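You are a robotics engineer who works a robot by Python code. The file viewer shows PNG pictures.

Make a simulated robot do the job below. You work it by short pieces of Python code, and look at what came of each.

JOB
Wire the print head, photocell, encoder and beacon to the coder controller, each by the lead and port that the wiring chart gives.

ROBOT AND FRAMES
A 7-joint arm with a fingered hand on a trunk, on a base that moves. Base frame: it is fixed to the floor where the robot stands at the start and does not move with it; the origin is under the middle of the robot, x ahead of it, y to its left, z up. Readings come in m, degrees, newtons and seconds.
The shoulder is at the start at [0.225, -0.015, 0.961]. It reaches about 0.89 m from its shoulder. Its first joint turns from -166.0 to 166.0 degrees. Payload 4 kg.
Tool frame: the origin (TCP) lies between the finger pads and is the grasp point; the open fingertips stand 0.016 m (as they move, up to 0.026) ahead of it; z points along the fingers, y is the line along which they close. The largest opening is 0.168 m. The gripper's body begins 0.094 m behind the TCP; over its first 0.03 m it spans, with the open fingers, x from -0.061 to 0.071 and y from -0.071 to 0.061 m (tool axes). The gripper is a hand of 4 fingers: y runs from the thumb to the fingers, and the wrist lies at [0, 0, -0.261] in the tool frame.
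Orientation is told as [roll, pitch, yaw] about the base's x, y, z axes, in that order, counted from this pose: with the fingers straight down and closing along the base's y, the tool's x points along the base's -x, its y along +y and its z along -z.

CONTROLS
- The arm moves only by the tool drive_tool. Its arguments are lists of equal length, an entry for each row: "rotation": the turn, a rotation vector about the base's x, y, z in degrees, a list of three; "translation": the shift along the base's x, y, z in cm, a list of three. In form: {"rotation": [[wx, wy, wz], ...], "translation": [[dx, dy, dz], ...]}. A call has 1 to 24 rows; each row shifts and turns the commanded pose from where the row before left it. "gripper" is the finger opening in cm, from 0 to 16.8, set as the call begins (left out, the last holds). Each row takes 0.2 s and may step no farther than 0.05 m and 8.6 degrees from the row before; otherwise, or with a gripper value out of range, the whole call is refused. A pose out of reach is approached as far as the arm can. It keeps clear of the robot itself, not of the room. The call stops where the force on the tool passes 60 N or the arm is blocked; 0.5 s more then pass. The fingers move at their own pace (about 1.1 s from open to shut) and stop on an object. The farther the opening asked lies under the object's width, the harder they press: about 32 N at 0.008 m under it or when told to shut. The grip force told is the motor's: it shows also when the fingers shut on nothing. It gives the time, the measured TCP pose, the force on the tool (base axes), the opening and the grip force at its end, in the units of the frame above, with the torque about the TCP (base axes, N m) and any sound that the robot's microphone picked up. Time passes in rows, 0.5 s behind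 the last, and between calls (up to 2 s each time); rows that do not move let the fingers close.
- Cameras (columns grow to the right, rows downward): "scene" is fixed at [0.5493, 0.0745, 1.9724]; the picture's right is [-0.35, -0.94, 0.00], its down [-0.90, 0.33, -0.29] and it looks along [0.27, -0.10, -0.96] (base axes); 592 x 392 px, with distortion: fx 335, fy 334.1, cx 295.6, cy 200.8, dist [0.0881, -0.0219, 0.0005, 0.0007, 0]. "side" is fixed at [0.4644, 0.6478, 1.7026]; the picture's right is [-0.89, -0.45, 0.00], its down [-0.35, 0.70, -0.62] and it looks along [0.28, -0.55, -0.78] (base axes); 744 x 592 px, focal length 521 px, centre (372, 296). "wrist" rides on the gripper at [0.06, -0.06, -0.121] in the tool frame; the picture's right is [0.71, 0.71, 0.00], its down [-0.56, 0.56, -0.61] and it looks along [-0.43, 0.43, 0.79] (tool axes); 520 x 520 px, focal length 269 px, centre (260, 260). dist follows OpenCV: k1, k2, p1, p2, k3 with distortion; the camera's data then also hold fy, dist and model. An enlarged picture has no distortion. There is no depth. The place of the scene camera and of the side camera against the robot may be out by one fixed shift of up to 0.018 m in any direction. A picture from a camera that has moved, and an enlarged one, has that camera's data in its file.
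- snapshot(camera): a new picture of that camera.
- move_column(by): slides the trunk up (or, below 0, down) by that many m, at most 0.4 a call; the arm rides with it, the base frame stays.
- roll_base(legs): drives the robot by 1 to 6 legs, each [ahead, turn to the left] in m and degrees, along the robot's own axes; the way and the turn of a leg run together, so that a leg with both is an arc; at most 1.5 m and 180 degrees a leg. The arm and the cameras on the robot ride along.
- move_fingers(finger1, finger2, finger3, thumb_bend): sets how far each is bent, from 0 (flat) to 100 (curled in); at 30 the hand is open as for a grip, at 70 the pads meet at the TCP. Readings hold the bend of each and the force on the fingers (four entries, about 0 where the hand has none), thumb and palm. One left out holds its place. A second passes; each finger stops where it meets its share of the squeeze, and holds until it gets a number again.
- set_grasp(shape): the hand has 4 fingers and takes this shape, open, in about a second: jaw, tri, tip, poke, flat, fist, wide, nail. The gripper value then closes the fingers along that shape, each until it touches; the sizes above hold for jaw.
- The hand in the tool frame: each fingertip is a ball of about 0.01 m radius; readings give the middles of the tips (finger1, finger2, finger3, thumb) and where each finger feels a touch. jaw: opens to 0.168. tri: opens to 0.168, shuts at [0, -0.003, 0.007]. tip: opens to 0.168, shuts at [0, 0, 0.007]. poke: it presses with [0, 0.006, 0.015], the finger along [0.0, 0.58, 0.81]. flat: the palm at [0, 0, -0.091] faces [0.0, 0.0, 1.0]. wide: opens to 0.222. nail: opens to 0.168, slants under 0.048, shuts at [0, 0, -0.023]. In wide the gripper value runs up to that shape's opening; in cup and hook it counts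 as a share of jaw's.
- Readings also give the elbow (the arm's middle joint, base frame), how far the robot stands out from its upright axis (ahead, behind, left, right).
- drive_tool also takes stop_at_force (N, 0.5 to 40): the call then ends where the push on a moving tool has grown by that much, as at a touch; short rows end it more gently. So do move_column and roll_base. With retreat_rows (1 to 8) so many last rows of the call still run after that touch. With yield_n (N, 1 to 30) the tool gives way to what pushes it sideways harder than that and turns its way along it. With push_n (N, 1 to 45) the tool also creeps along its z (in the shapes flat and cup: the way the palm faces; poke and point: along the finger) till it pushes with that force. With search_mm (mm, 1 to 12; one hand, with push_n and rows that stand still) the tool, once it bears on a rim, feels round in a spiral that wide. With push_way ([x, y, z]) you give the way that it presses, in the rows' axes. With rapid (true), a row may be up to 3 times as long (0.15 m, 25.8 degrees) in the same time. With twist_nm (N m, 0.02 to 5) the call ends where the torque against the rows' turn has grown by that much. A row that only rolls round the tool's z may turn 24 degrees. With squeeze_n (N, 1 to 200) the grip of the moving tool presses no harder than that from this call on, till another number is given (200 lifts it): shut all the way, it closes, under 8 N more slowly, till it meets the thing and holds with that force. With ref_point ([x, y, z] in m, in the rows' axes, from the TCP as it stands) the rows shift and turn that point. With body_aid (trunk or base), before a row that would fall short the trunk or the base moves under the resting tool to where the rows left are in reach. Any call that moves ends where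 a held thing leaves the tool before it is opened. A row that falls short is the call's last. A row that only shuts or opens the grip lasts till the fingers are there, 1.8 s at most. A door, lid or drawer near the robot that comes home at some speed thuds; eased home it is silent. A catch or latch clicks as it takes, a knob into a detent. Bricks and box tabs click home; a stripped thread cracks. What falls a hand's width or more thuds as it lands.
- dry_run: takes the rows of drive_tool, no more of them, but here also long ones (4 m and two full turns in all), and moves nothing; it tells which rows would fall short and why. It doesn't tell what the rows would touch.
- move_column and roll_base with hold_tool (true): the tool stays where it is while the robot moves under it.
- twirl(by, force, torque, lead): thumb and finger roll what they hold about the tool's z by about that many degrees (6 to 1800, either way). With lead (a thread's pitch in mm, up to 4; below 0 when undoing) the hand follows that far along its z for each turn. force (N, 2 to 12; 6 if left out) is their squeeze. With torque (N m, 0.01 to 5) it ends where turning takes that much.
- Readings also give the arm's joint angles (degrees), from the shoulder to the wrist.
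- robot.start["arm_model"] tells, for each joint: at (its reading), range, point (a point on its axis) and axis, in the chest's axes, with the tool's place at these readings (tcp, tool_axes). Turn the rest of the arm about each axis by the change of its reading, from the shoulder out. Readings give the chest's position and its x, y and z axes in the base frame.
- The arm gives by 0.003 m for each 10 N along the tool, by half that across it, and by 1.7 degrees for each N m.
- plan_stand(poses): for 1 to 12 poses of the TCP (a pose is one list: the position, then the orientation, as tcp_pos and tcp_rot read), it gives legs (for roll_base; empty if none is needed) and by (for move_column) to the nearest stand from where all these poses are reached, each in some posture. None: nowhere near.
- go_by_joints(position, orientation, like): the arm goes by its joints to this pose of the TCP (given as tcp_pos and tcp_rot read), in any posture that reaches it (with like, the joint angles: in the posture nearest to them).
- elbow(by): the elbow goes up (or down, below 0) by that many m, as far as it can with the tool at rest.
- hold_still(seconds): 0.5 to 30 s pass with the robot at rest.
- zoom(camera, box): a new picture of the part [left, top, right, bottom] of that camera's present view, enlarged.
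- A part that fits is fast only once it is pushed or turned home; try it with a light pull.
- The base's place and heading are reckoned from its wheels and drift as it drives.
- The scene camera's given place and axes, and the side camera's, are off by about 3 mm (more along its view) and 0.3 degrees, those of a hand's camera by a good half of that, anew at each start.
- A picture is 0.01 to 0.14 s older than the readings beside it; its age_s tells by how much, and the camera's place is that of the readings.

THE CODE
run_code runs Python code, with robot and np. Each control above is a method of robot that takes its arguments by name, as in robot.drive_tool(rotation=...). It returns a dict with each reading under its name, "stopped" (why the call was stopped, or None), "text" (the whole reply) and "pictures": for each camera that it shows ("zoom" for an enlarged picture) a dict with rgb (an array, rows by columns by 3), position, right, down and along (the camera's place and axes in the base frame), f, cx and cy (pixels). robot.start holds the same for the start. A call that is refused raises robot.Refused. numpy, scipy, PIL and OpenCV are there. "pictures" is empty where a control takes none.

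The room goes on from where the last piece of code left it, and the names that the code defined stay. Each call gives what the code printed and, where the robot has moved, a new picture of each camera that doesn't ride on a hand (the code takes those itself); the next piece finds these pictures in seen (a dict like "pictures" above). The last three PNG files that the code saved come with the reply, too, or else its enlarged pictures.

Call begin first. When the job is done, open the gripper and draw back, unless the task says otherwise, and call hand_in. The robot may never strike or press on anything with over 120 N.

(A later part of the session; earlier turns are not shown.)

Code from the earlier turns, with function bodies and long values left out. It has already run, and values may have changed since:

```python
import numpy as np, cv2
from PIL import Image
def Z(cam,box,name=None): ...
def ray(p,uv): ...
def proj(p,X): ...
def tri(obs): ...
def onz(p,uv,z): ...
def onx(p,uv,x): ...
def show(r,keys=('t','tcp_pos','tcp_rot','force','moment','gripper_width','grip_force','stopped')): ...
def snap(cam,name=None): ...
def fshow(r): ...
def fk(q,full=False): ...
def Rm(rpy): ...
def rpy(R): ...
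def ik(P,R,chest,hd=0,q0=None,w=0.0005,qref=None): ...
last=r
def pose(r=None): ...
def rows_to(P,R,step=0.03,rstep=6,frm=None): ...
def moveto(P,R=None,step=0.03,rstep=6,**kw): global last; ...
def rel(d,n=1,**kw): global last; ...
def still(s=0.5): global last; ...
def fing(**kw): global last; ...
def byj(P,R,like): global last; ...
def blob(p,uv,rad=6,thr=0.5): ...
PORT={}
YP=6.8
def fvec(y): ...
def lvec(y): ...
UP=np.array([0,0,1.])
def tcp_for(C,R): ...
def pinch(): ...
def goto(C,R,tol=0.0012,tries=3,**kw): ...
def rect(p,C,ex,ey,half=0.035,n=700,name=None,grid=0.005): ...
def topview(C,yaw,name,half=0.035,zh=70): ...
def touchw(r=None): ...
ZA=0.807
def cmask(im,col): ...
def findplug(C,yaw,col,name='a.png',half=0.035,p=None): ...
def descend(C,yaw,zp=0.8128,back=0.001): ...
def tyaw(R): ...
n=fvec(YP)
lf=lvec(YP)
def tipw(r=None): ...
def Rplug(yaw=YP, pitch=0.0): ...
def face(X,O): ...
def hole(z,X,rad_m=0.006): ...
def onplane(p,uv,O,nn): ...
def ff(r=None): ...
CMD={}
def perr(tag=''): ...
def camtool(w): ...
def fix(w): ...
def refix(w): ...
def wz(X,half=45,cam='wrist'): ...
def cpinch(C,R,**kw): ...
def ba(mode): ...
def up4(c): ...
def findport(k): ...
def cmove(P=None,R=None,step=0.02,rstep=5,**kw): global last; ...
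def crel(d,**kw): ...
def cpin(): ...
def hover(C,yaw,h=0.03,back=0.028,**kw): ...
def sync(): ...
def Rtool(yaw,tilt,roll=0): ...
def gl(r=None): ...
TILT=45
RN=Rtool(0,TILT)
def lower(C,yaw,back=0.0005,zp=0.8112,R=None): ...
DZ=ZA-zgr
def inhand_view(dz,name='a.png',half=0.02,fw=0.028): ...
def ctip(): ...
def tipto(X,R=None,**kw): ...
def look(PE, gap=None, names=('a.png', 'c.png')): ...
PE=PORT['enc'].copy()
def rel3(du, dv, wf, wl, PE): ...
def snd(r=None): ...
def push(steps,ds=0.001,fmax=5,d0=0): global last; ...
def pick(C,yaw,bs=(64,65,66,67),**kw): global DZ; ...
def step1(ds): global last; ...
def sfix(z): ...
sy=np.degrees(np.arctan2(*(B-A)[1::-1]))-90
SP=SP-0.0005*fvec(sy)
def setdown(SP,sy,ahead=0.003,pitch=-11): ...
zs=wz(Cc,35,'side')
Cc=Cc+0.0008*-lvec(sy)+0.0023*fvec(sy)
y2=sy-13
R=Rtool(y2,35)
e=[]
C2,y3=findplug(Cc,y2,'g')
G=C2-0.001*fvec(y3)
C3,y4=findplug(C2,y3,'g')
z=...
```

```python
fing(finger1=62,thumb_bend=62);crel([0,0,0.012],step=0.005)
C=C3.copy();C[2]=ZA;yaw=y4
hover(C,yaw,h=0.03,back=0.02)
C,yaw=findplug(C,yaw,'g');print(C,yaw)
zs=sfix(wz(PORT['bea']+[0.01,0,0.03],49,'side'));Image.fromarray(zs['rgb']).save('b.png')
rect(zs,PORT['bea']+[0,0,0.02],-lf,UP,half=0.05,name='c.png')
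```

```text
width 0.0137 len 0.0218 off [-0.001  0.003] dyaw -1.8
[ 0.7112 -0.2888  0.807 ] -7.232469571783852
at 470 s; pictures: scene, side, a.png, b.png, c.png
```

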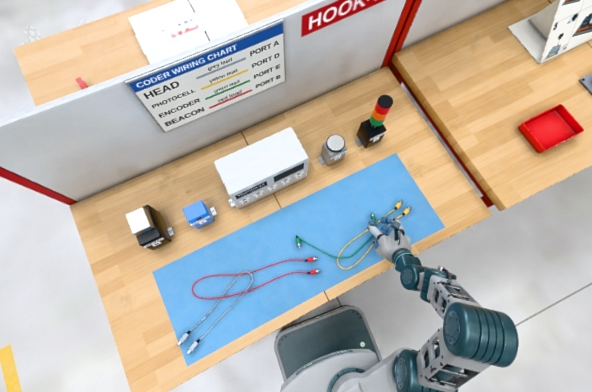

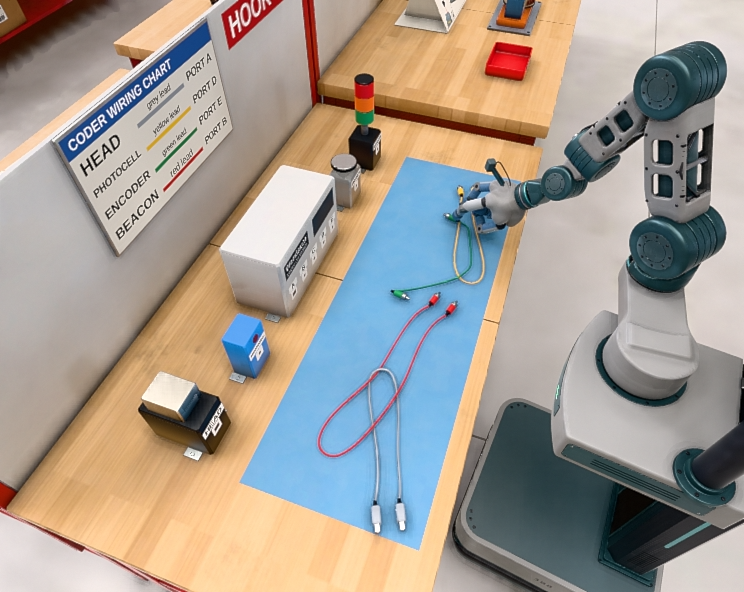

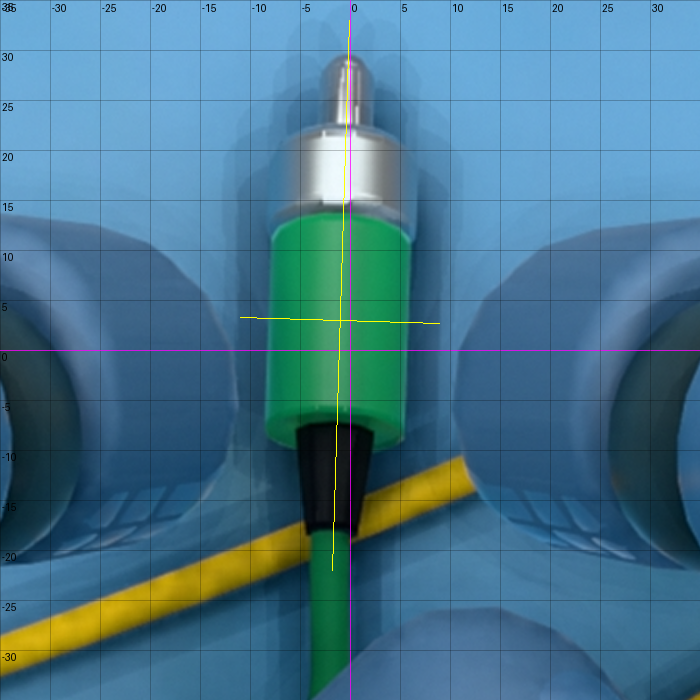

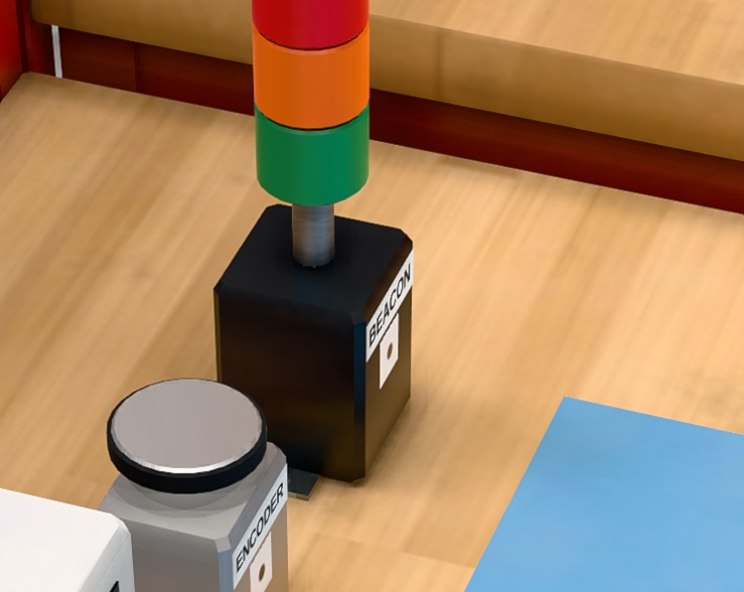

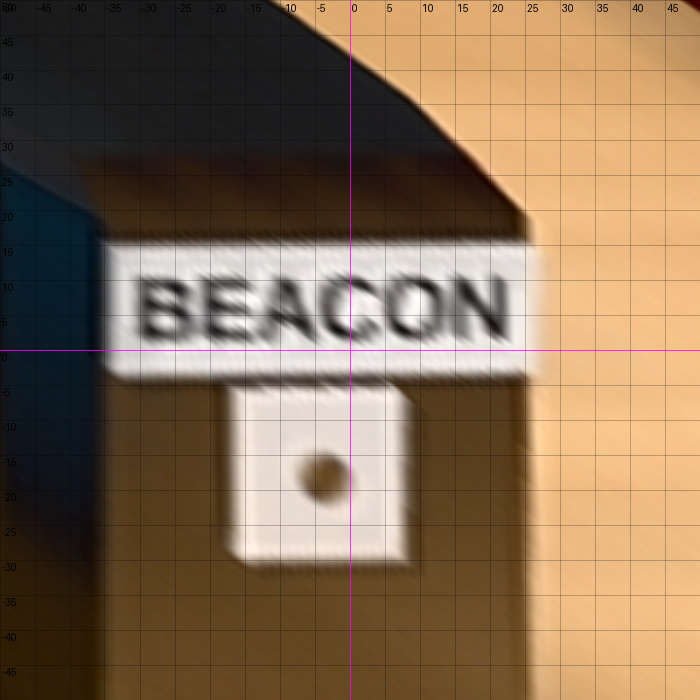

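```python
pick(C,yaw,bs=(64,65,66),back=0.001,zp=0.8108)
inhand_view(DZ,'b.png')
HAND={'tip':np.array([0.040,0.001,DZ]),'yaw':0.,'pitch':0.}
CB=PORT['bea']+0.035*lf;CB[2]=0.890;yb=YP-45
print(ik(tcp_for(CB,Rtool(yb,45)),Rtool(yb,45),np.array(last['chest position']),0,np.array(last['joint angles'])))
crel([0.02,0,0.03],step=0.01)
cpinch([0.84,-0.31,0.90],Rtool(-25,45),step=0.015,rstep=4);gl()
cpinch(CB-0.035*fvec(yb)+[0,0,0.035],Rtool(yb,45),step=0.012,rstep=4);cmove();gl();perr();print(last['joint angles'])
z=wz(CB,60);rect(z,CB,-lvec(yb),fvec(yb),half=0.03,name='a.png')
```

```text
offset [ 0.3  0.5 -0.2] [1.1 0.8 1.1]
bend [62.0, 62.0] f1 [25.2  7.2] th [-26.3   6.4] F [0.0, 0.0, 0.1, 0.0, 0.0, 0.1] zw 0.8148 0.8159 W [-0.2  0.7  4.2]
bend [64.0, 64.0] f1 [21.6  7.2] th [-22.    6.5] F [0.0, 0.0, 0.1, 0.1, 0.0, 0.0] zw 0.8131 0.8135 W [0.3 0.6 3.2]
bend [65.0, 65.0] f1 [19.5  6.8] th [-19.7   7.4] F [2.9, 0.0, 0.1, 0.1, 2.5, 0.0] zw 0.8125 0.8122 | t0 [ 0.1  6.6 -1.8] | t3 [ 0.7 -6.7 -2. ] W [-0.4  0.3  4.1]
bend [65.0, 66.0] f1 [19.1  8.4] th [-17.6   7.1] F [9.6, 0.1, 0.0, 0.0, 9.8, 0.0] zw 0.8111 0.8112 | t0 [-0.5  7.3 -2.8] | t3 [ 0.5 -6.6 -3.1] W [-1.4  0.5  4.8]
bend [65.0, 66.0] f1 [19.1  8.4] th [-17.6   7.1] F [8.5, 0.0, 0.0, 0.0, 8.8, 0.0] zw 0.8189 0.8190 | t0 [-0.1  7.1 -1.3] | t3 [ 0.4 -7.4 -2.3] W [-0.8 -0.1 -0.3]
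(array([ 10.8068,  15.8696,  43.4572,  83.1518,   8.2287,   8.8801, 141.9172]), np.float64(1.91944106251356e-06))
bend [65.0, 66.0] f1 [19.1  8.4] th [-17.2   6.3] F [8.2, 0.0, 0.0, 0.2, 8.7, 0.0] zw 0.8987 0.8993 | t0 [-0.1  5.9 -3.3] | t3 [ 1.4 -6.6 -2.6] W [-0.5  0.2 -0.3]
bend [65.0, 66.0] f1 [19.1  8.4] th [-17.2   6.3] F [8.2, 0.0, 0.0, 0.1, 8.5, 0.0] zw 0.9217 0.9221 | t0 [-0.2  6.6 -1.9] | t3 [ 1.7 -6.9 -2.6] W [ 0.8 -0.  -0.1]
 err [ 1.8 -0.8 -1.8] rot [0.1 0.  0.3]
[44.8, -33.9, 36.1, 88.5, 19.1, 13.0, 150.4]
at 487 s; pictures: scene, side, b.png, a.png
```

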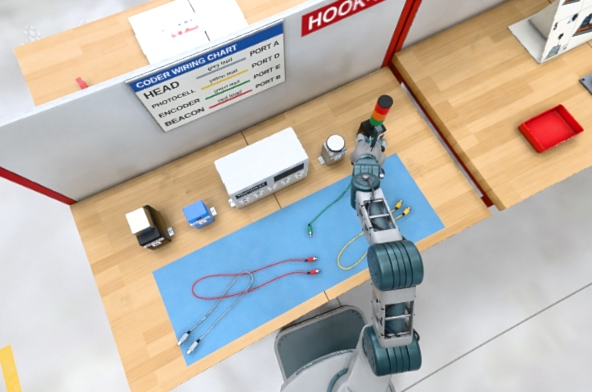

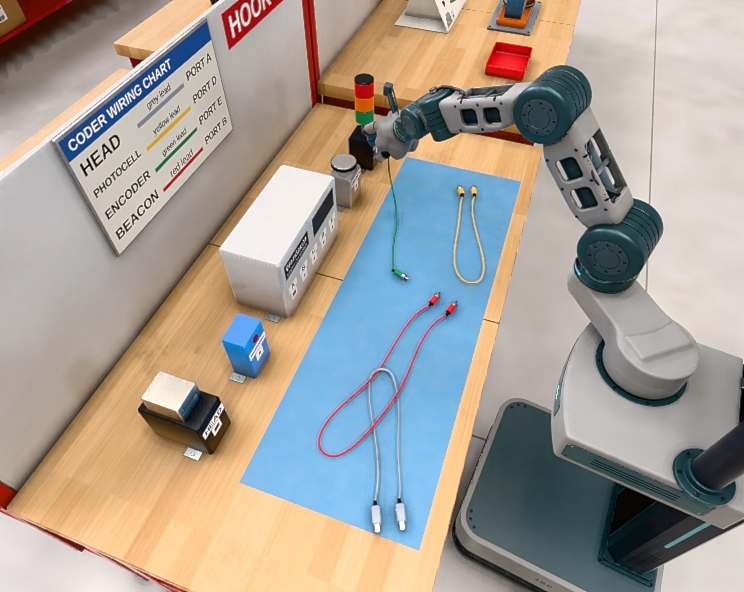

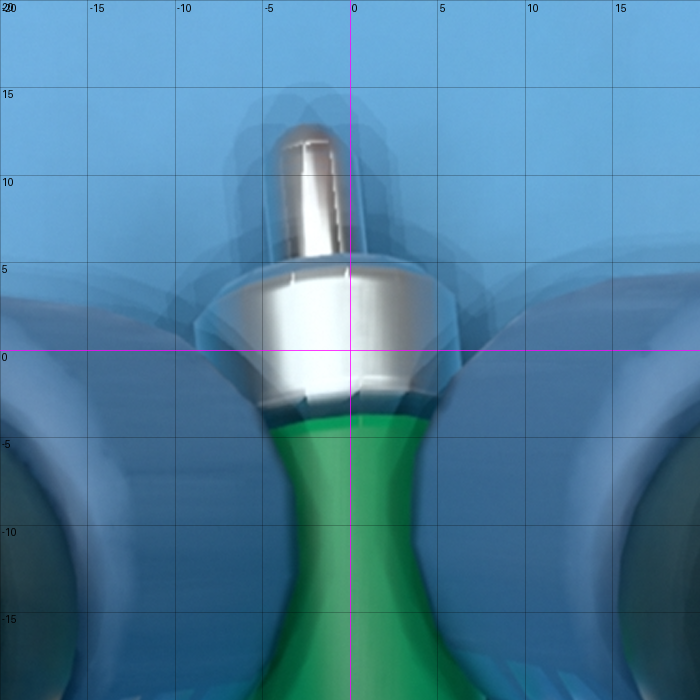

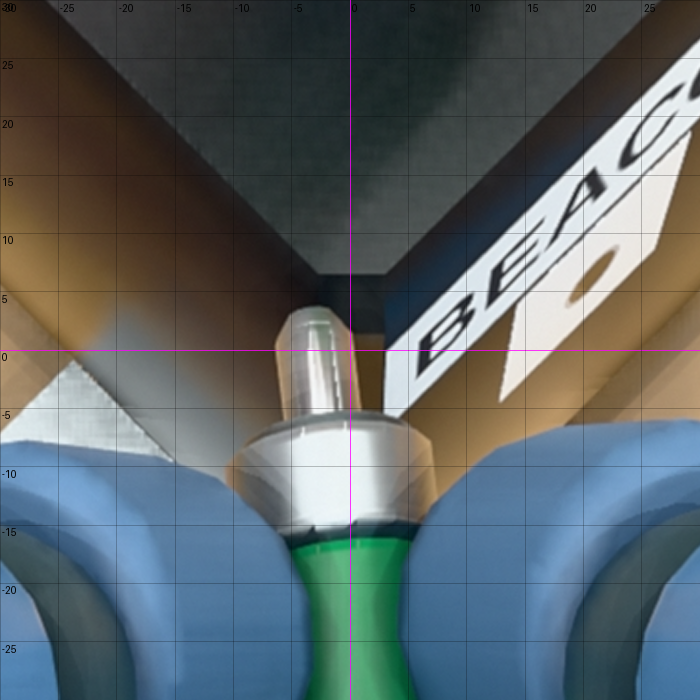

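```python
def alpha(k=1):
    out=[]
    for j in range(k):
        if j: still(0.5)
        T=last.get('touch') or [None]*4;t=np.array(last['fingertips'])
        if T[0] is None or T[3] is None: return None
        a=RN@(np.array(T[0])-t[0]);b=RN@(np.array(T[3])-t[3])
        out.append(np.degrees(np.arctan2(-(a[2]+b[2]),a[1]-b[1])))
    return round(float(np.mean(out)),1)
def pressin(CB,yb,inside=0.007,fmax=20,amin=4,steps=22):
    G=CB+inside*fvec(yb);G[2]=CB[2]+0.0135
    R=Rtool(yb-HAND['yaw'],TILT)
    cpinch(G+[0,0,0.015],R,step=0.008);cpinch(G+[0,0,0.003],R,step=0.004)
    for i in range(steps):
        step1(np.array([0,0,-0.001]));F=(R@RN.T).T@np.array(last['mean force']);a=alpha()
        print('%.1f'%(1000*(cpin()[2]-CB[2])),'meas %.1f'%(1000*(pinch()[2]-CB[2])),'a',a,'Fm',np.round(F,1),end=' ');gl()
        if last['stopped'] or a is None or F[2]>fmax or (a<amin and F[2]>3): break
HAND['yaw']=4
pressin(CB,yb)
z=wz(CB+0.01*fvec(yb),60);rect(z,CB+[0,0,0.007],-lvec(yb),fvec(yb),half=0.04,name='a.png')
```

```text
15.5 meas 15.0 a 21.4 Fm [-0.2  0.1  0.1] bend [65.0, 66.0] f1 [19.1  8.4] th [-17.2   6.3] F [8.1, 0.0, 0.0, 0.0, 8.6, 0.0] zw 0.9036 0.9039 | t0 [ 0.   6.6 -2.5] | t3 [ 1.3 -6.6 -2.6] W [0.2 0.6 0.5]
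14.5 meas 14.1 a 17.9 Fm [ 0.1 -0.1 -0. ] bend [65.0, 66.0] f1 [19.1  8.4] th [-17.2   6.3] F [8.1, 0.0, 0.1, 0.0, 8.6, 0.0] zw 0.9027 0.9030 | t0 [-0.4  7.4 -2.8] | t3 [ 2.1 -6.1 -1.5] W [ 0.3 -0.3 -0. ]
13.5 meas 12.6 a 19.7 Fm [ 0.2 -0.1  0.4] bend [65.0, 66.0] f1 [19.1  8.4] th [-17.2   6.3] F [8.2, 0.0, 0.0, 0.1, 8.7, 0.1] zw 0.9012 0.9015 | t0 [-0.1  6.6 -2.3] | t3 [ 1.5 -6.8 -2.5] W [ 0.6 -0.   0.8]
12.5 meas 12.3 a 18.5 Fm [ 0.3 -0.   2.2] bend [65.0, 66.0] f1 [19.1  8.4] th [-17.2   6.3] F [8.5, 0.0, 0.0, 0.1, 8.9, 0.0] zw 0.9009 0.9012 | t0 [-1.3  6.6 -2.4] | t3 [ 2.6 -7.2 -2.2] W [-0.2  0.8  2.3]
11.5 meas 12.3 a 19.9 Fm [0.5 0.  2.8] bend [65.0, 66.0] f1 [19.1  8.4] th [-17.2   6.3] F [8.4, 0.0, 0.1, 0.0, 8.9, 0.0] zw 0.9009 0.9012 | t0 [-0.5  6.9 -2.7] | t3 [ 2.4 -7.1 -2.4] W [ 0.1 -0.2  2.9]
10.5 meas 12.1 a 18.3 Fm [ 0.6 -0.2  4.1] bend [65.0, 66.0] f1 [19.1  8.4] th [-17.2   6.3] F [8.6, 0.1, 0.0, 0.0, 9.0, 0.1] zw 0.9007 0.9011 | t0 [-0.2  7.3 -2.7] | t3 [ 1.4 -7.5 -2.2] W [-0.2  0.2  3.4]
9.5 meas 12.9 a 22.2 Fm [ 0.1 -0.4  5.3] bend [65.0, 66.0] f1 [19.1  8.4] th [-17.2   6.3] F [8.8, 0.0, 0.0, 0.1, 9.2, 0.1] zw 0.9015 0.9019 | t0 [-0.8  7.1 -2.9] | t3 [ 0.6 -6.2 -2.6] W [ 0.1 -0.4  4.2]
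8.5 meas 12.8 a 20.7 Fm [ 0.  -0.5  6.8] bend [65.0, 66.0] f1 [19.2  7.3] th [-17.2   6.3] F [9.1, 0.1, 0.1, 0.0, 9.4, 0.0] zw 0.9024 0.9017 | t0 [ 1.   6.3 -2.9] | t3 [ 1.7 -7.1 -2.1] W [0.1 0.1 7.2]
7.5 meas 12.5 a 20.8 Fm [-0.5 -0.3  8.1] bend [65.0, 66.0] f1 [19.2  7.3] th [-17.2   6.3] F [9.5, 0.1, 0.0, 0.0, 9.6, 0.1] zw 0.9021 0.9014 | t0 [-0.4  5.8 -2.2] | t3 [ 1.5 -6.9 -2.6] W [-0.7 -0.8  7.2]
6.5 meas 11.9 a 25.4 Fm [-0.4 -0.6  9.7] bend [65.0, 66.0] f1 [19.2  7.3] th [-17.2   6.3] F [9.6, 0.1, 0.0, 0.0, 9.7, 0.0] zw 0.9015 0.9009 | t0 [-0.1  5.3 -3.4] | t3 [ 1.5 -6.4 -2.2] W [-0.  -0.6 10.3]
5.5 meas 11.8 a 19.2 Fm [-1.2 -0.1 11.2] bend [65.0, 66.0] f1 [19.2  7.3] th [-17.2   6.3] F [9.8, 0.0, 0.0, 0.1, 10.6, 0.0] zw 0.9014 0.9008 | t0 [-0.2  5.7 -2.4] | t3 [ 1.5 -6.4 -1.8] W [-1.1 -0.1 10.2]
stopped in row 4: the held thing left the tool; the commanded pose is now the measured one
8.7 meas 8.7 a 2.7 Fm [-2.2 -0.2  9.8] bend [65.0, 66.0] f1 [18.8  7.8] th [-19.7   8.1] F [10.4, 0.1, 0.0, 0.0, 9.8, 0.1] zw 0.8979 0.8979 | t0 [ 0.3  7.1 -0.6] | t3 [ 0.4 -6.6 -0.1] W [-2.4  0.3  3.4]
at 504 s; pictures: scene, side, a.png
```

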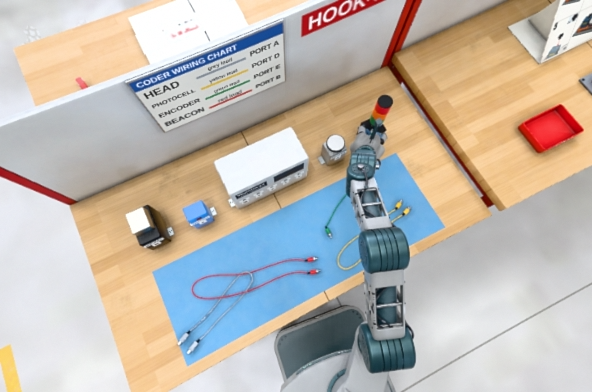

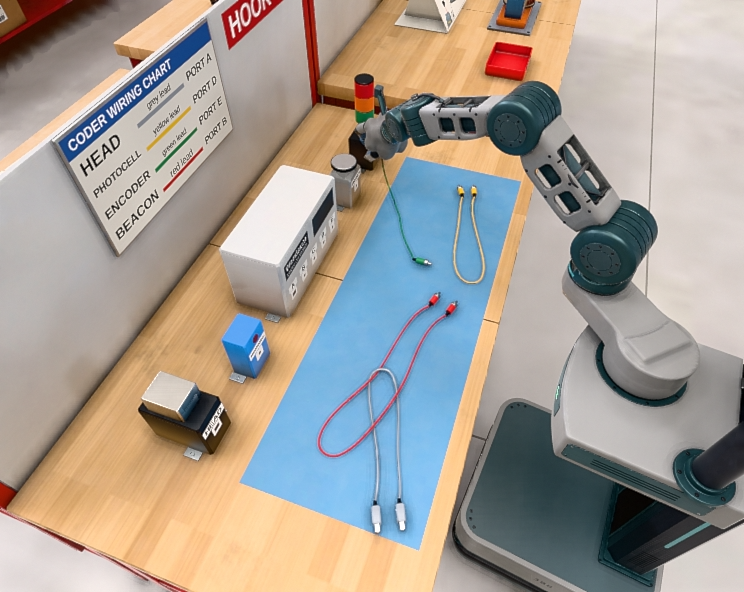

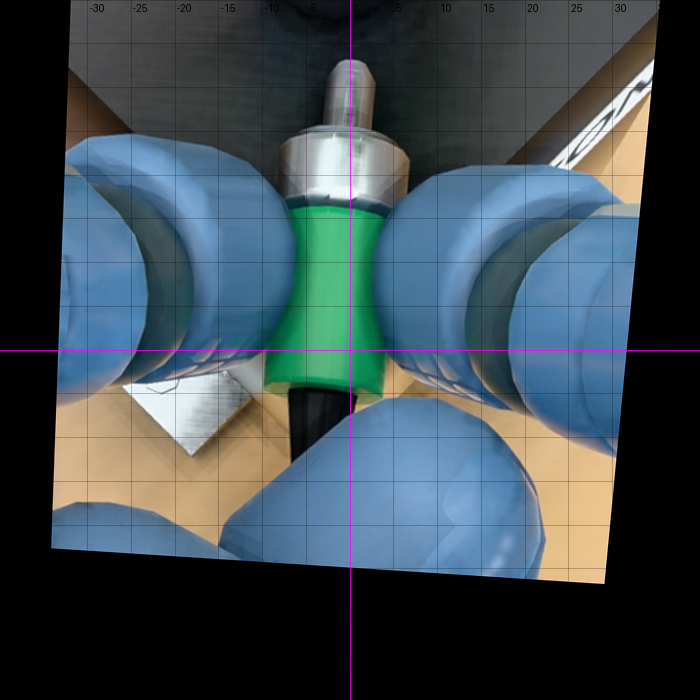

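```python
print(alpha(3))
fing(finger1=67,thumb_bend=67);gl();print(alpha(3))
crel([0,0,0.012],step=0.003);gl();print(alpha(4))
crel(-0.03*fvec(yb),step=0.01);sync();gl()
def dz_est():
    t=np.array(last['fingertips']);m=RN@((t[0]+t[3])/2);a=alpha(3)
    print('pad mid',m,'alpha',a);return m[2]-0.0138*np.sin(np.radians(a))
DZ=dz_est();print(DZ)
inhand_view(DZ,'a.png')
```

```text
5.8
bend [65.0, 67.0] f1 [19.5  8.8] th [-19.9   8.1] F [12.1, 0.0, 0.0, 0.0, 13.6, 0.1] zw 0.8977 0.8980 | t0 [-1.4  7.5  0.2] | t3 [ 1.8 -6.2 -0.8] W [-0.1  0.6  3.4]
3.6
bend [65.0, 67.0] f1 [19.5  8.8] th [-19.9   8.1] F [12.4, 0.0, 0.0, 0.0, 12.6, 0.0] zw 0.9069 0.9072 | t0 [-0.7  7.4  0.1] | t3 [-0.4 -8.3  0.2] W [-0.  -0.3  0.2]
-3.2
bend [65.0, 67.0] f1 [19.5  8.8] th [-19.9   8.1] F [12.5, 0.1, 0.0, 0.1, 12.5, 0.1] zw 0.9092 0.9095 | t0 [-0.5  7.   0.4] | t3 [ 0.5 -8.8 -0.3] W [-1.1  0.3  0.3]
pad mid [0.0156 0.0004 0.0037] alpha -0.8
0.003867625787653877
at 513 s; pictures: scene, side, a.png
```

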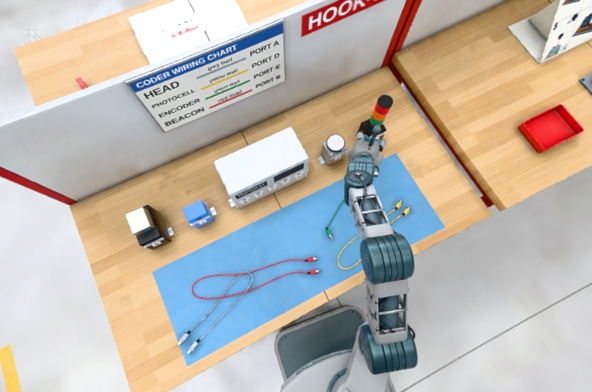

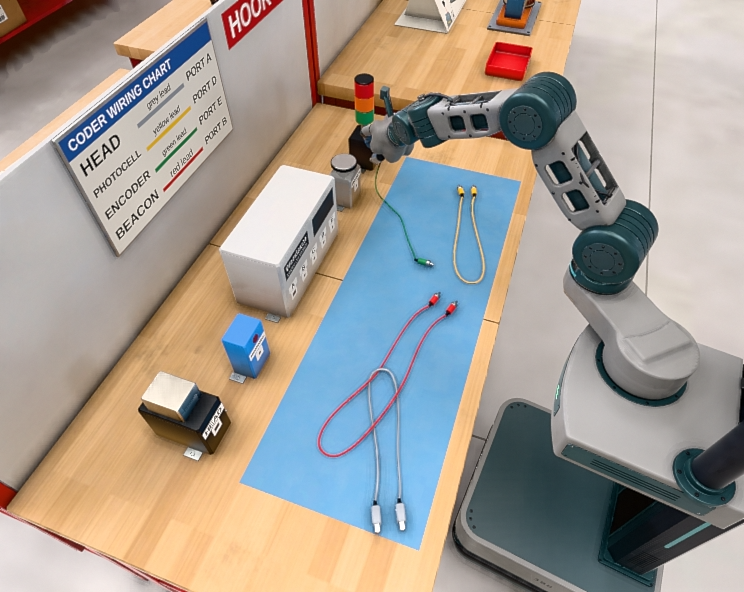

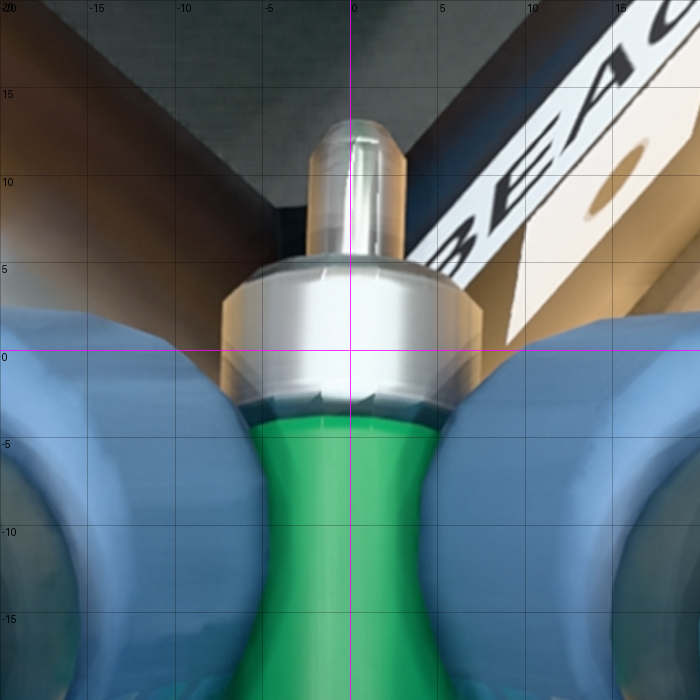

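```python
HAND={'tip':np.array([0.0402,-0.0005,DZ]),'yaw':-1.7,'pitch':0.}
crel(-0.02*n,step=0.01)
tipto(PE-0.04*n+[0,0,0.02],step=0.012,rstep=4)
tipto(PE-0.02*n,step=0.008)
tipto(PE-0.005*n,step=0.002);cmove();perr();gl()
L=look(PE)
```

```text
err [ 0.7  1.  -0. ] rot [ 0.1 -0.3 -0.1]
bend [65.0, 67.0] f1 [19.5  8.8] th [-19.9   8.1] F [12.8, 0.0, 0.1, 0.0, 12.9, 0.0] zw 0.8497 0.8500 | t0 [-0.7  7.4  0.5] | t3 [-0.6 -8.3  0.7] W [ 0.8 -0.1 -0.9]
wrist: hole seen on tip plane, from tip [ 2.7 -1.   0. ]  hole at z=.85 from port [-2.3 -1.   0. ]
side: expected tip-hole (px in crop) [68. 16.]  per mm n,l,z [array([-13.6,  -3.3]), array([-5.2,  9. ]), array([ -0.3, -11.4])]
at 521 s; pictures: scene, side, a.png, c.png
```

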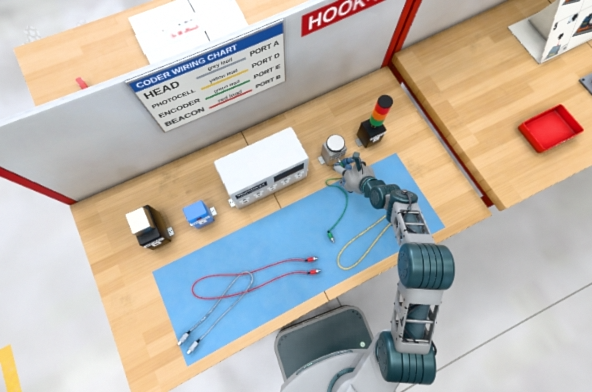

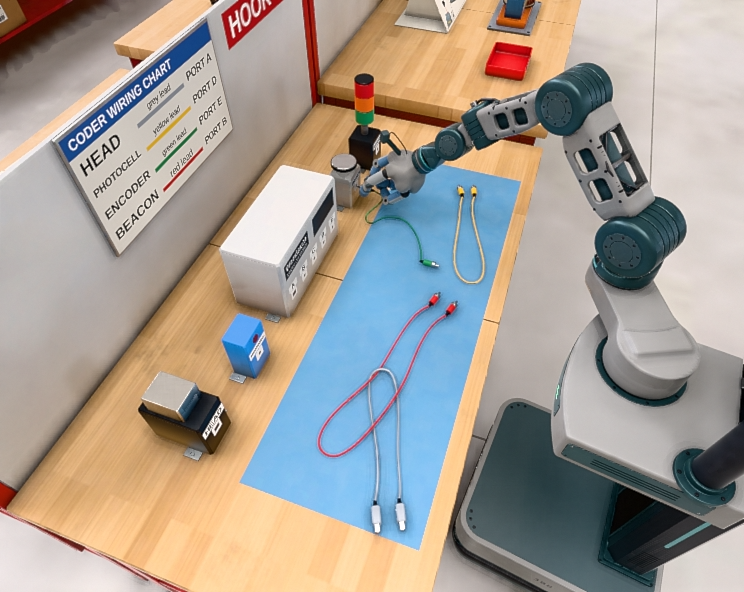

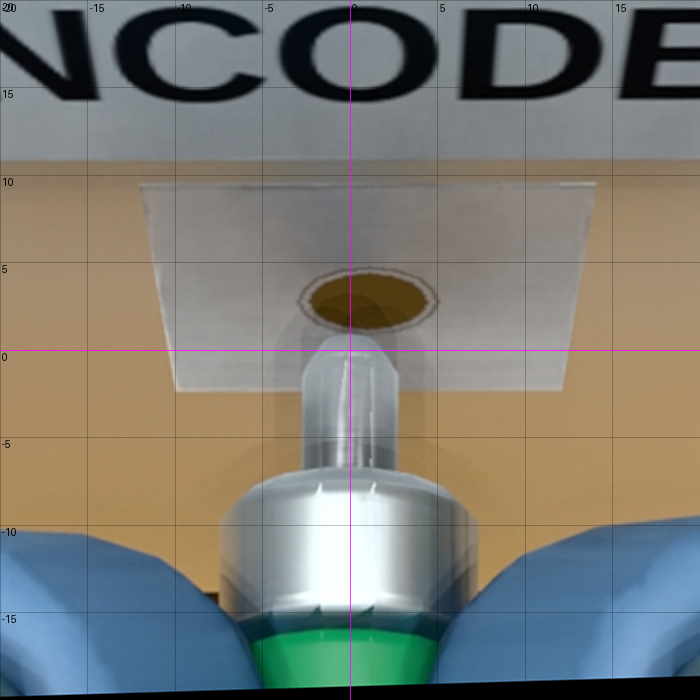

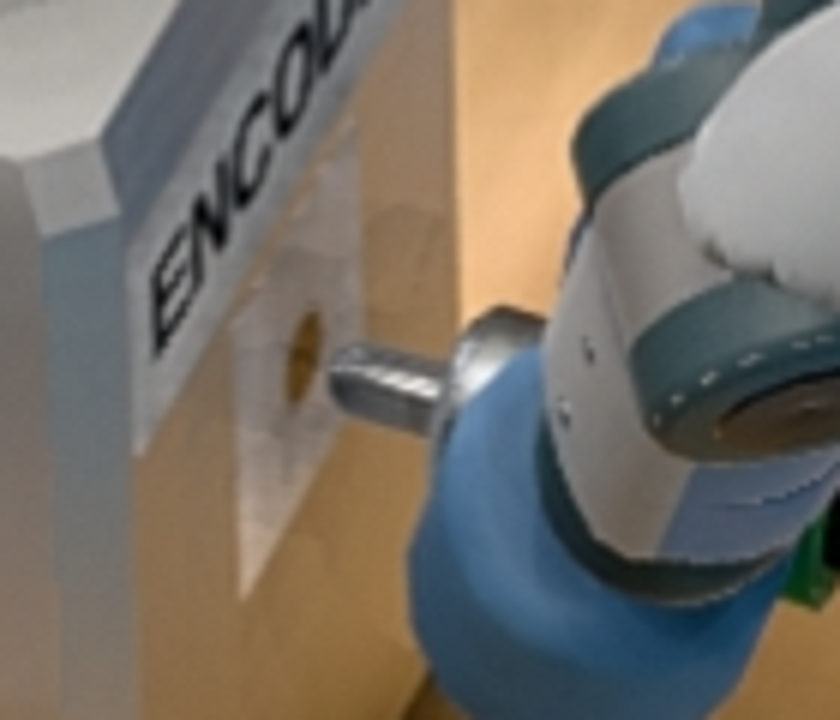

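```python
def plate(z,H0,W=24.0,name=None,hw=None):
    # returns hole position (CMD frame) from the plate's edges
    hw=hw or W/2
    H=H0.copy()
    for it in range(2):
        im=rect(z,H,-lf,UP,half=0.0175,name=name).astype(float)   # 0.05 mm/px
        px=lambda mm:int(round(350+mm*20))
        def edge(prof,c,rad):
            p=cv2.GaussianBlur(prof[None],(0,0),2.0)[0];g=np.linalg.norm(np.gradient(p,axis=0),axis=1)
            a=g[c-rad:c+rad];i=np.argmax(a);lo_,hi_=max(0,i-6),min(len(a),i+7);w=a[lo_:hi_]-a[lo_:hi_].min()
            return ((w*np.arange(lo_,hi_)).sum()/w.sum()+c-rad+0.5-350)/20
        rad=50 if it==0 else 25
        rows=im[px(-8):px(4)].mean(0)
        l=edge(rows,px(-hw),rad);r=edge(rows,px(hw),rad)
        cx=(l+r)/2;s=(r-l)/W
        cols=im[:,px(cx-10):px(cx+10)].mean(1)
        if it==0:
            try: cz=(onplane(z,hole(z,H0),H,n)-H)[2]*1000
            except Exception: cz=0.
        else: cz=0.
        cols=np.r_[im[:,px(cx-10.5):px(cx-8.5)].mean(1)[None],im[:,px(cx+8.5):px(cx+10.5)].mean(1)[None]].mean(0)
        b=-edge(cols,min(px(hw-cz),700-rad),rad);cz=b+hw*s
        Hc=H-cx*0.001*lf+cz*0.001*UP
        H=z['position']+(Hc-z['position'])/s
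    return H
z=L['z'];H0=onz(z,hole(z,PE),0.85)
for W in (24.0,):
    H=plate(z,H0,W,'b.png');print(W,'tip-hole',face(ctip(),H))
x=rel3(31,15,-2.7,1.0,PE)
```

```text
24.0 tip-hole [-3.2  1.   0.5]
tip-hole n,l,z [-2.75  1.    0.19] res [ 0.3  0.2  0.2 -0. ]
at 521 s; pictures: b.png
```

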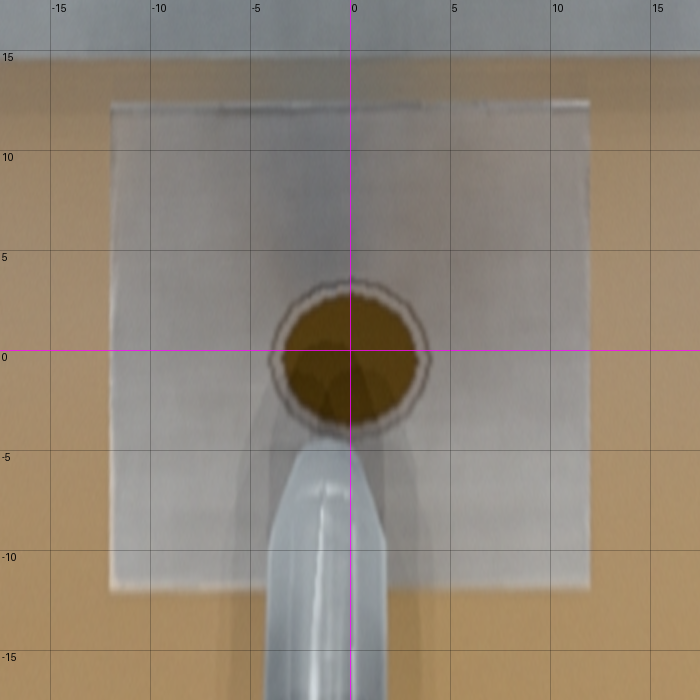

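```python
def servo_in(H,dend=3.0,ds=0.8,bias=np.zeros(3),fmax=6,W=24.0,nmax=16,name='a.png'):
    frames=[]
    for i in range(nmax):
        z=wz(H,43);frames.append(cv2.resize(z['rgb'],(260,260)))
        H=plate(z,H,W);e=face(ctip(),H)+bias
        F=ff();f=last['finger forces'];print('tip-hole',np.round(e,1),'F',F,'grip',f[0],f[4],'a',alpha(),snd())
        if e[0]>=dend or -F[0]>fmax or max(abs(F[1]),abs(F[2]))>4 or min(f[0],f[4])<4: break
        off=np.hypot(e[1],e[2]);fw=ds
        if -1.8<e[0]<0.2 and off>0.6: fw=0.15
        g=0.6 if e[0]<1 else 0.
        step1(0.001*(fw*n-g*np.clip(e[1],-1.5,1.5)*lf-g*np.clip(e[2],-1.5,1.5)*UP))
        if last['stopped']: break
    fr=frames[-12:]
    while len(fr)%4: fr.append(0*fr[0])
    Image.fromarray(np.vstack([np.hstack(fr[i:i+4]) for i in range(0,len(fr),4)])).save(name)
    return H
H=servo_in(H,bias=np.array([0.4,0,-0.3]));gl()
L=look(PE,names=('b.png','c.png'))
```

```text
tip-hole [-2.8  1.   0.1] F [-0.3  0.2 -0.3] grip 12.8 12.9 a -4.2 []
tip-hole [-1.7  0.3  0. ] F [ 0.5  0.1 -0.2] grip 12.8 12.7 a -0.5 []
tip-hole [-2.1 -0.8  0.9] F [-0.3  0.   0. ] grip 12.7 12.8 a -2.7 []
tip-hole [-1.   0.1 -0.1] F [ 0.1 -0.1 -0.6] grip 12.8 12.8 a 0.5 []
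tip-hole [-1.   0.  -0.2] F [-0.2  0.1  0.3] grip 12.8 12.8 a -2.1 []
tip-hole [ 0.8 -0.8  0.1] F [-0.8 -1.  -0.2] grip 17.8 15.5 a 1.5 []
tip-hole [ 0.9 -1.2  0.2] F [-0.  -3.3  0.3] grip 20.7 17.4 a -2.7 []
tip-hole [ 10.8   0.5 -21.6] F [-1.2 -2.  -0.4] grip 17.2 15.6 a 7.6 []
bend [66.0, 67.0] f1 [18.3  8.1] th [-19.    7.5] F [17.2, 0.1, 0.0, 0.0, 15.6, 0.1] zw 0.8497 0.8506 | t0 [-0.3  5.9 -0.2] | t3 [-1.  -6.4 -1.5] W [-0.2 -1.4 -0.1]
wrist: hole seen on tip plane, from tip [-0.8 -2.1  0. ]  hole at z=.85 from port [-0.5 -1.2  0. ]
side: expected tip-hole (px in crop) [-12.  12.]  per mm n,l,z [array([-13.6,  -3.3]), array([-5.2,  9. ]), array([ -0.3, -11.4])]
at 528 s; pictures: scene, side, a.png, b.png, c.png
```

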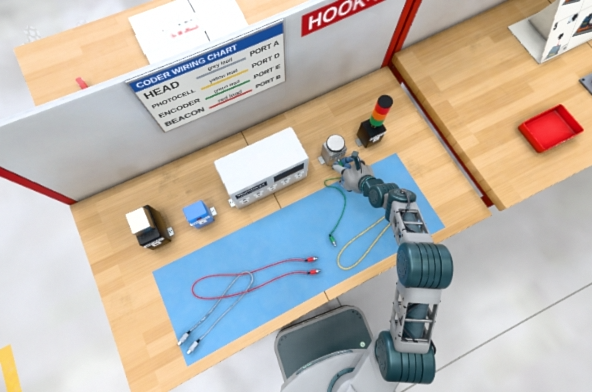

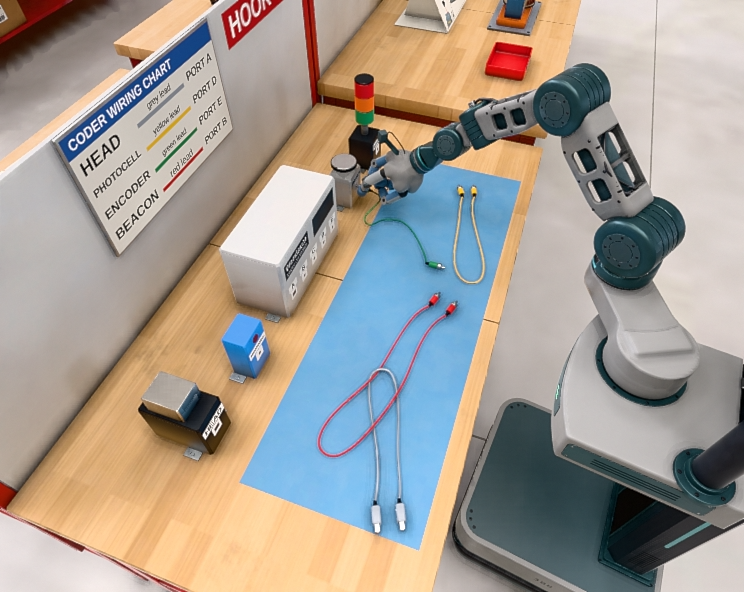

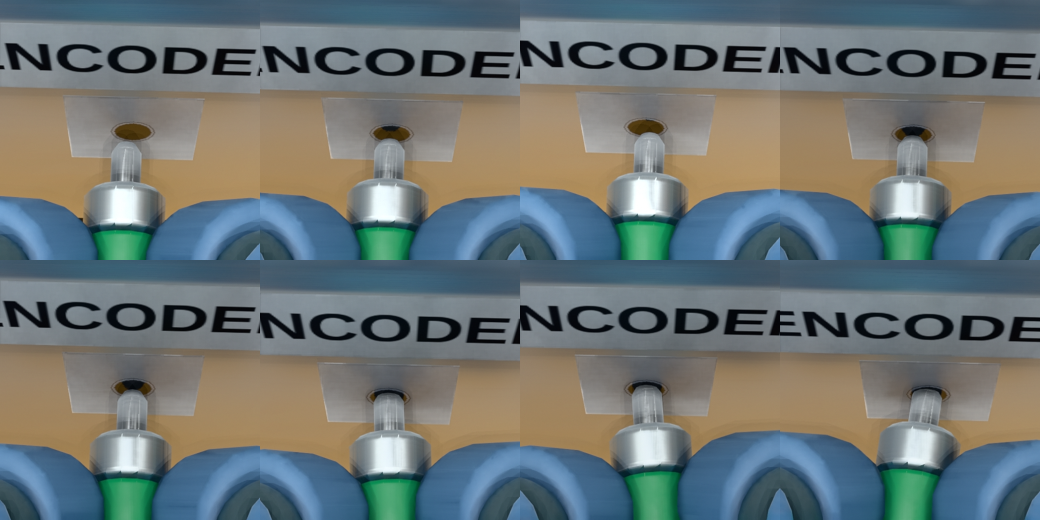

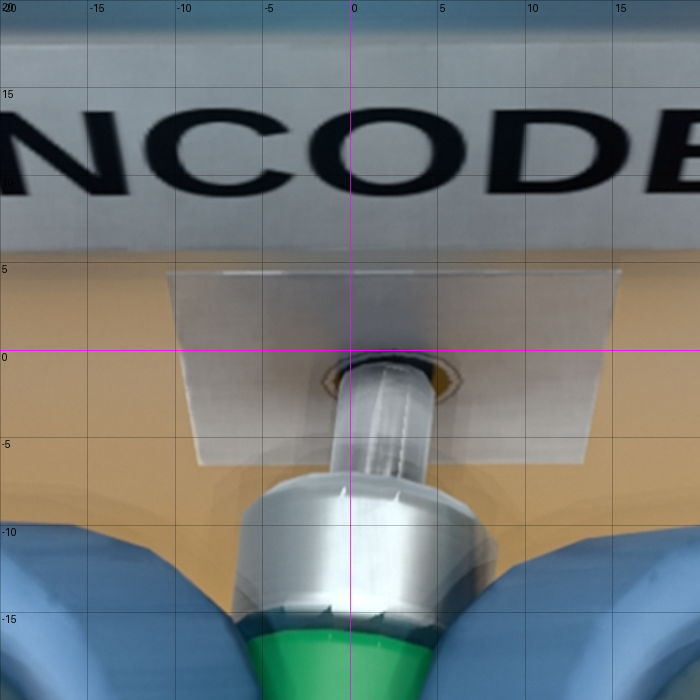

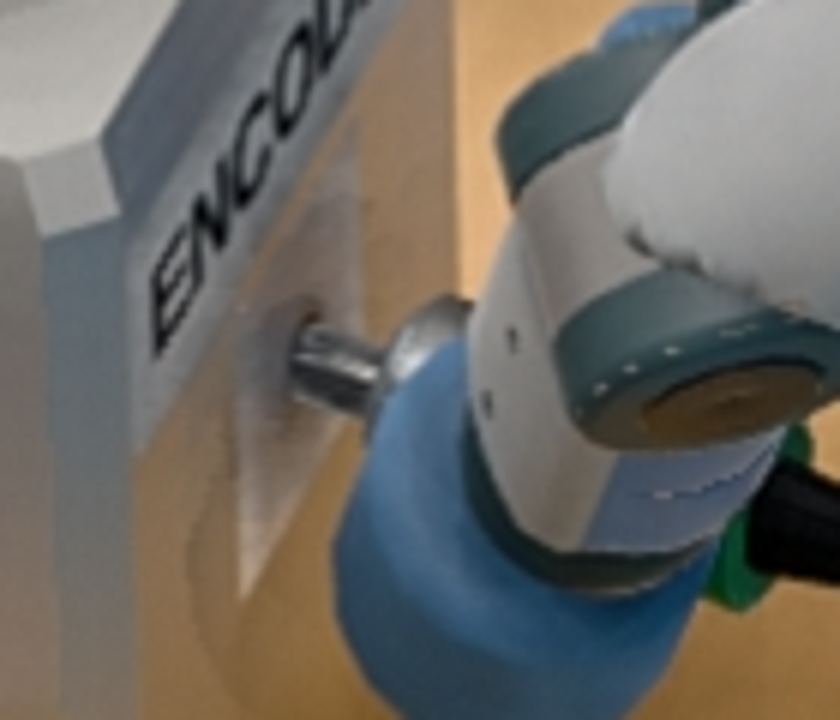

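```python
def push_home(nmax=16,ds=0.8,fmax=12,name='a.png',H=None,tmax=14):
    frames=[];P0=CMD['P'].copy();m0=pose()[0]
    for i in range(nmax):
        F=ff();c=np.clip(0.3*F[1:]*(np.abs(F[1:])>0.7),-0.7,0.7)
        step1(0.001*(ds*n+c[0]*lf+c[1]*UP))
        F=ff();f=last['finger forces'];print('cmd',face(CMD['P'],P0),'meas',face(pose()[0],P0),'F',F,'grip',f[0],f[4],'a',alpha(),snd())
        frames.append(cv2.resize(Z('wrist',[217,140,303,226])['rgb'],(260,260)))
        if last['stopped'] or -F[0]>fmax or max(abs(F[1]),abs(F[2]))>6 or min(f[0],f[4])<3 or snd() or face(CMD['P'],P0)[0]>tmax: break
    fr=frames[-12:]
    while len(fr)%4: fr.append(0*fr[0])
    Image.fromarray(np.vstack([np.hstack(fr[i:i+4]) for i in range(0,len(fr),4)])).save(name)
step1(-0.001*lf);print(ff())
push_home(nmax=12,fmax=9);gl()
L=look(PE,names=('b.png','c.png'))
```

```text
[ 0.1 -0.8  0.5]
cmd [ 0.8 -0.2  0. ] meas [-0.1 -2.1  1.8] F [-1.3 -0.7  0. ] grip 18.1 16.8 a -0.4 []
cmd [ 1.6 -0.2  0. ] meas [ 1.2 -1.  -0.5] F [-3.1 -2.8  0.5] grip 20.0 17.8 a 1.2 []
cmd [ 2.4 -0.9  0. ] meas [ 2.5 -2.8 -0.3] F [-3.  -1.8  1.2] grip 19.8 17.9 a -7.9 []
cmd [ 3.2 -1.5  0.4] meas [ 2.5 -3.4  0.5] F [-3.  -2.7 -0. ] grip 19.8 18.0 a -8.1 []
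cmd [ 4.  -2.2  0.4] meas [ 4.5 -3.5  0.6] F [-3.6 -2.1  0.4] grip 19.4 18.2 a -3.8 []
cmd [ 4.8 -2.8  0.4] meas [ 4.3 -2.  -0.6] F [-6.5 -0.2  0.2] grip 11.9 13.6 a -1.2 []
cmd [ 5.6 -2.8  0.4] meas [ 4.4 -2.5 -0.1] F [-5.8  2.4  0.1] grip 12.9 15.3 a -2.2 []
cmd [ 6.4 -2.1  0.4] meas [ 3.9 -2.2 -0.4] F [-7.9  1.9  0.2] grip 13.5 16.1 a -13.4 []
cmd [ 7.2 -1.5  0.4] meas [ 5.6 -1.6 -0.6] F [-8.3  1.3  0.5] grip 19.5 21.5 a 3.2 []
cmd [ 8.  -1.1  0.4] meas [ 5.8 -1.5 -0.6] F [-7.5  0.7  1. ] grip 20.4 21.8 a 2.2 []
cmd [ 8.8 -1.1  0.7] meas [ 5.9 -1.4 -0.3] F [-8.9 -0.6 -0.1] grip 21.5 21.8 a -5.6 []
cmd [ 9.6 -1.1  0.7] meas [ 6.1 -1.6 -0.5] F [-10.    0.1   0.3] grip 21.7 22.9 a -0.0 []
bend [64.0, 67.0] f1 [19.8  7.6] th [-15.8   6.8] F [21.7, 0.1, 0.0, 0.1, 22.9, 0.0] zw 0.8497 0.8479 | t0 [ 0.4  4.8 -0.6] | t3 [ 1.3 -6.3  0.6] W [-9.6  0.7  1.6]
wrist: hole seen on tip plane, from tip [-8.6  2.4  0. ]  hole at z=.85 from port [1.6 1.1 0. ]
side: expected tip-hole (px in crop) [-131.  -45.]  per mm n,l,z [array([-13.6,  -3.3]), array([-5.2,  9. ]), array([ -0.3, -11.4])]
at 541 s; pictures: scene, side, a.png, b.png, c.png
```

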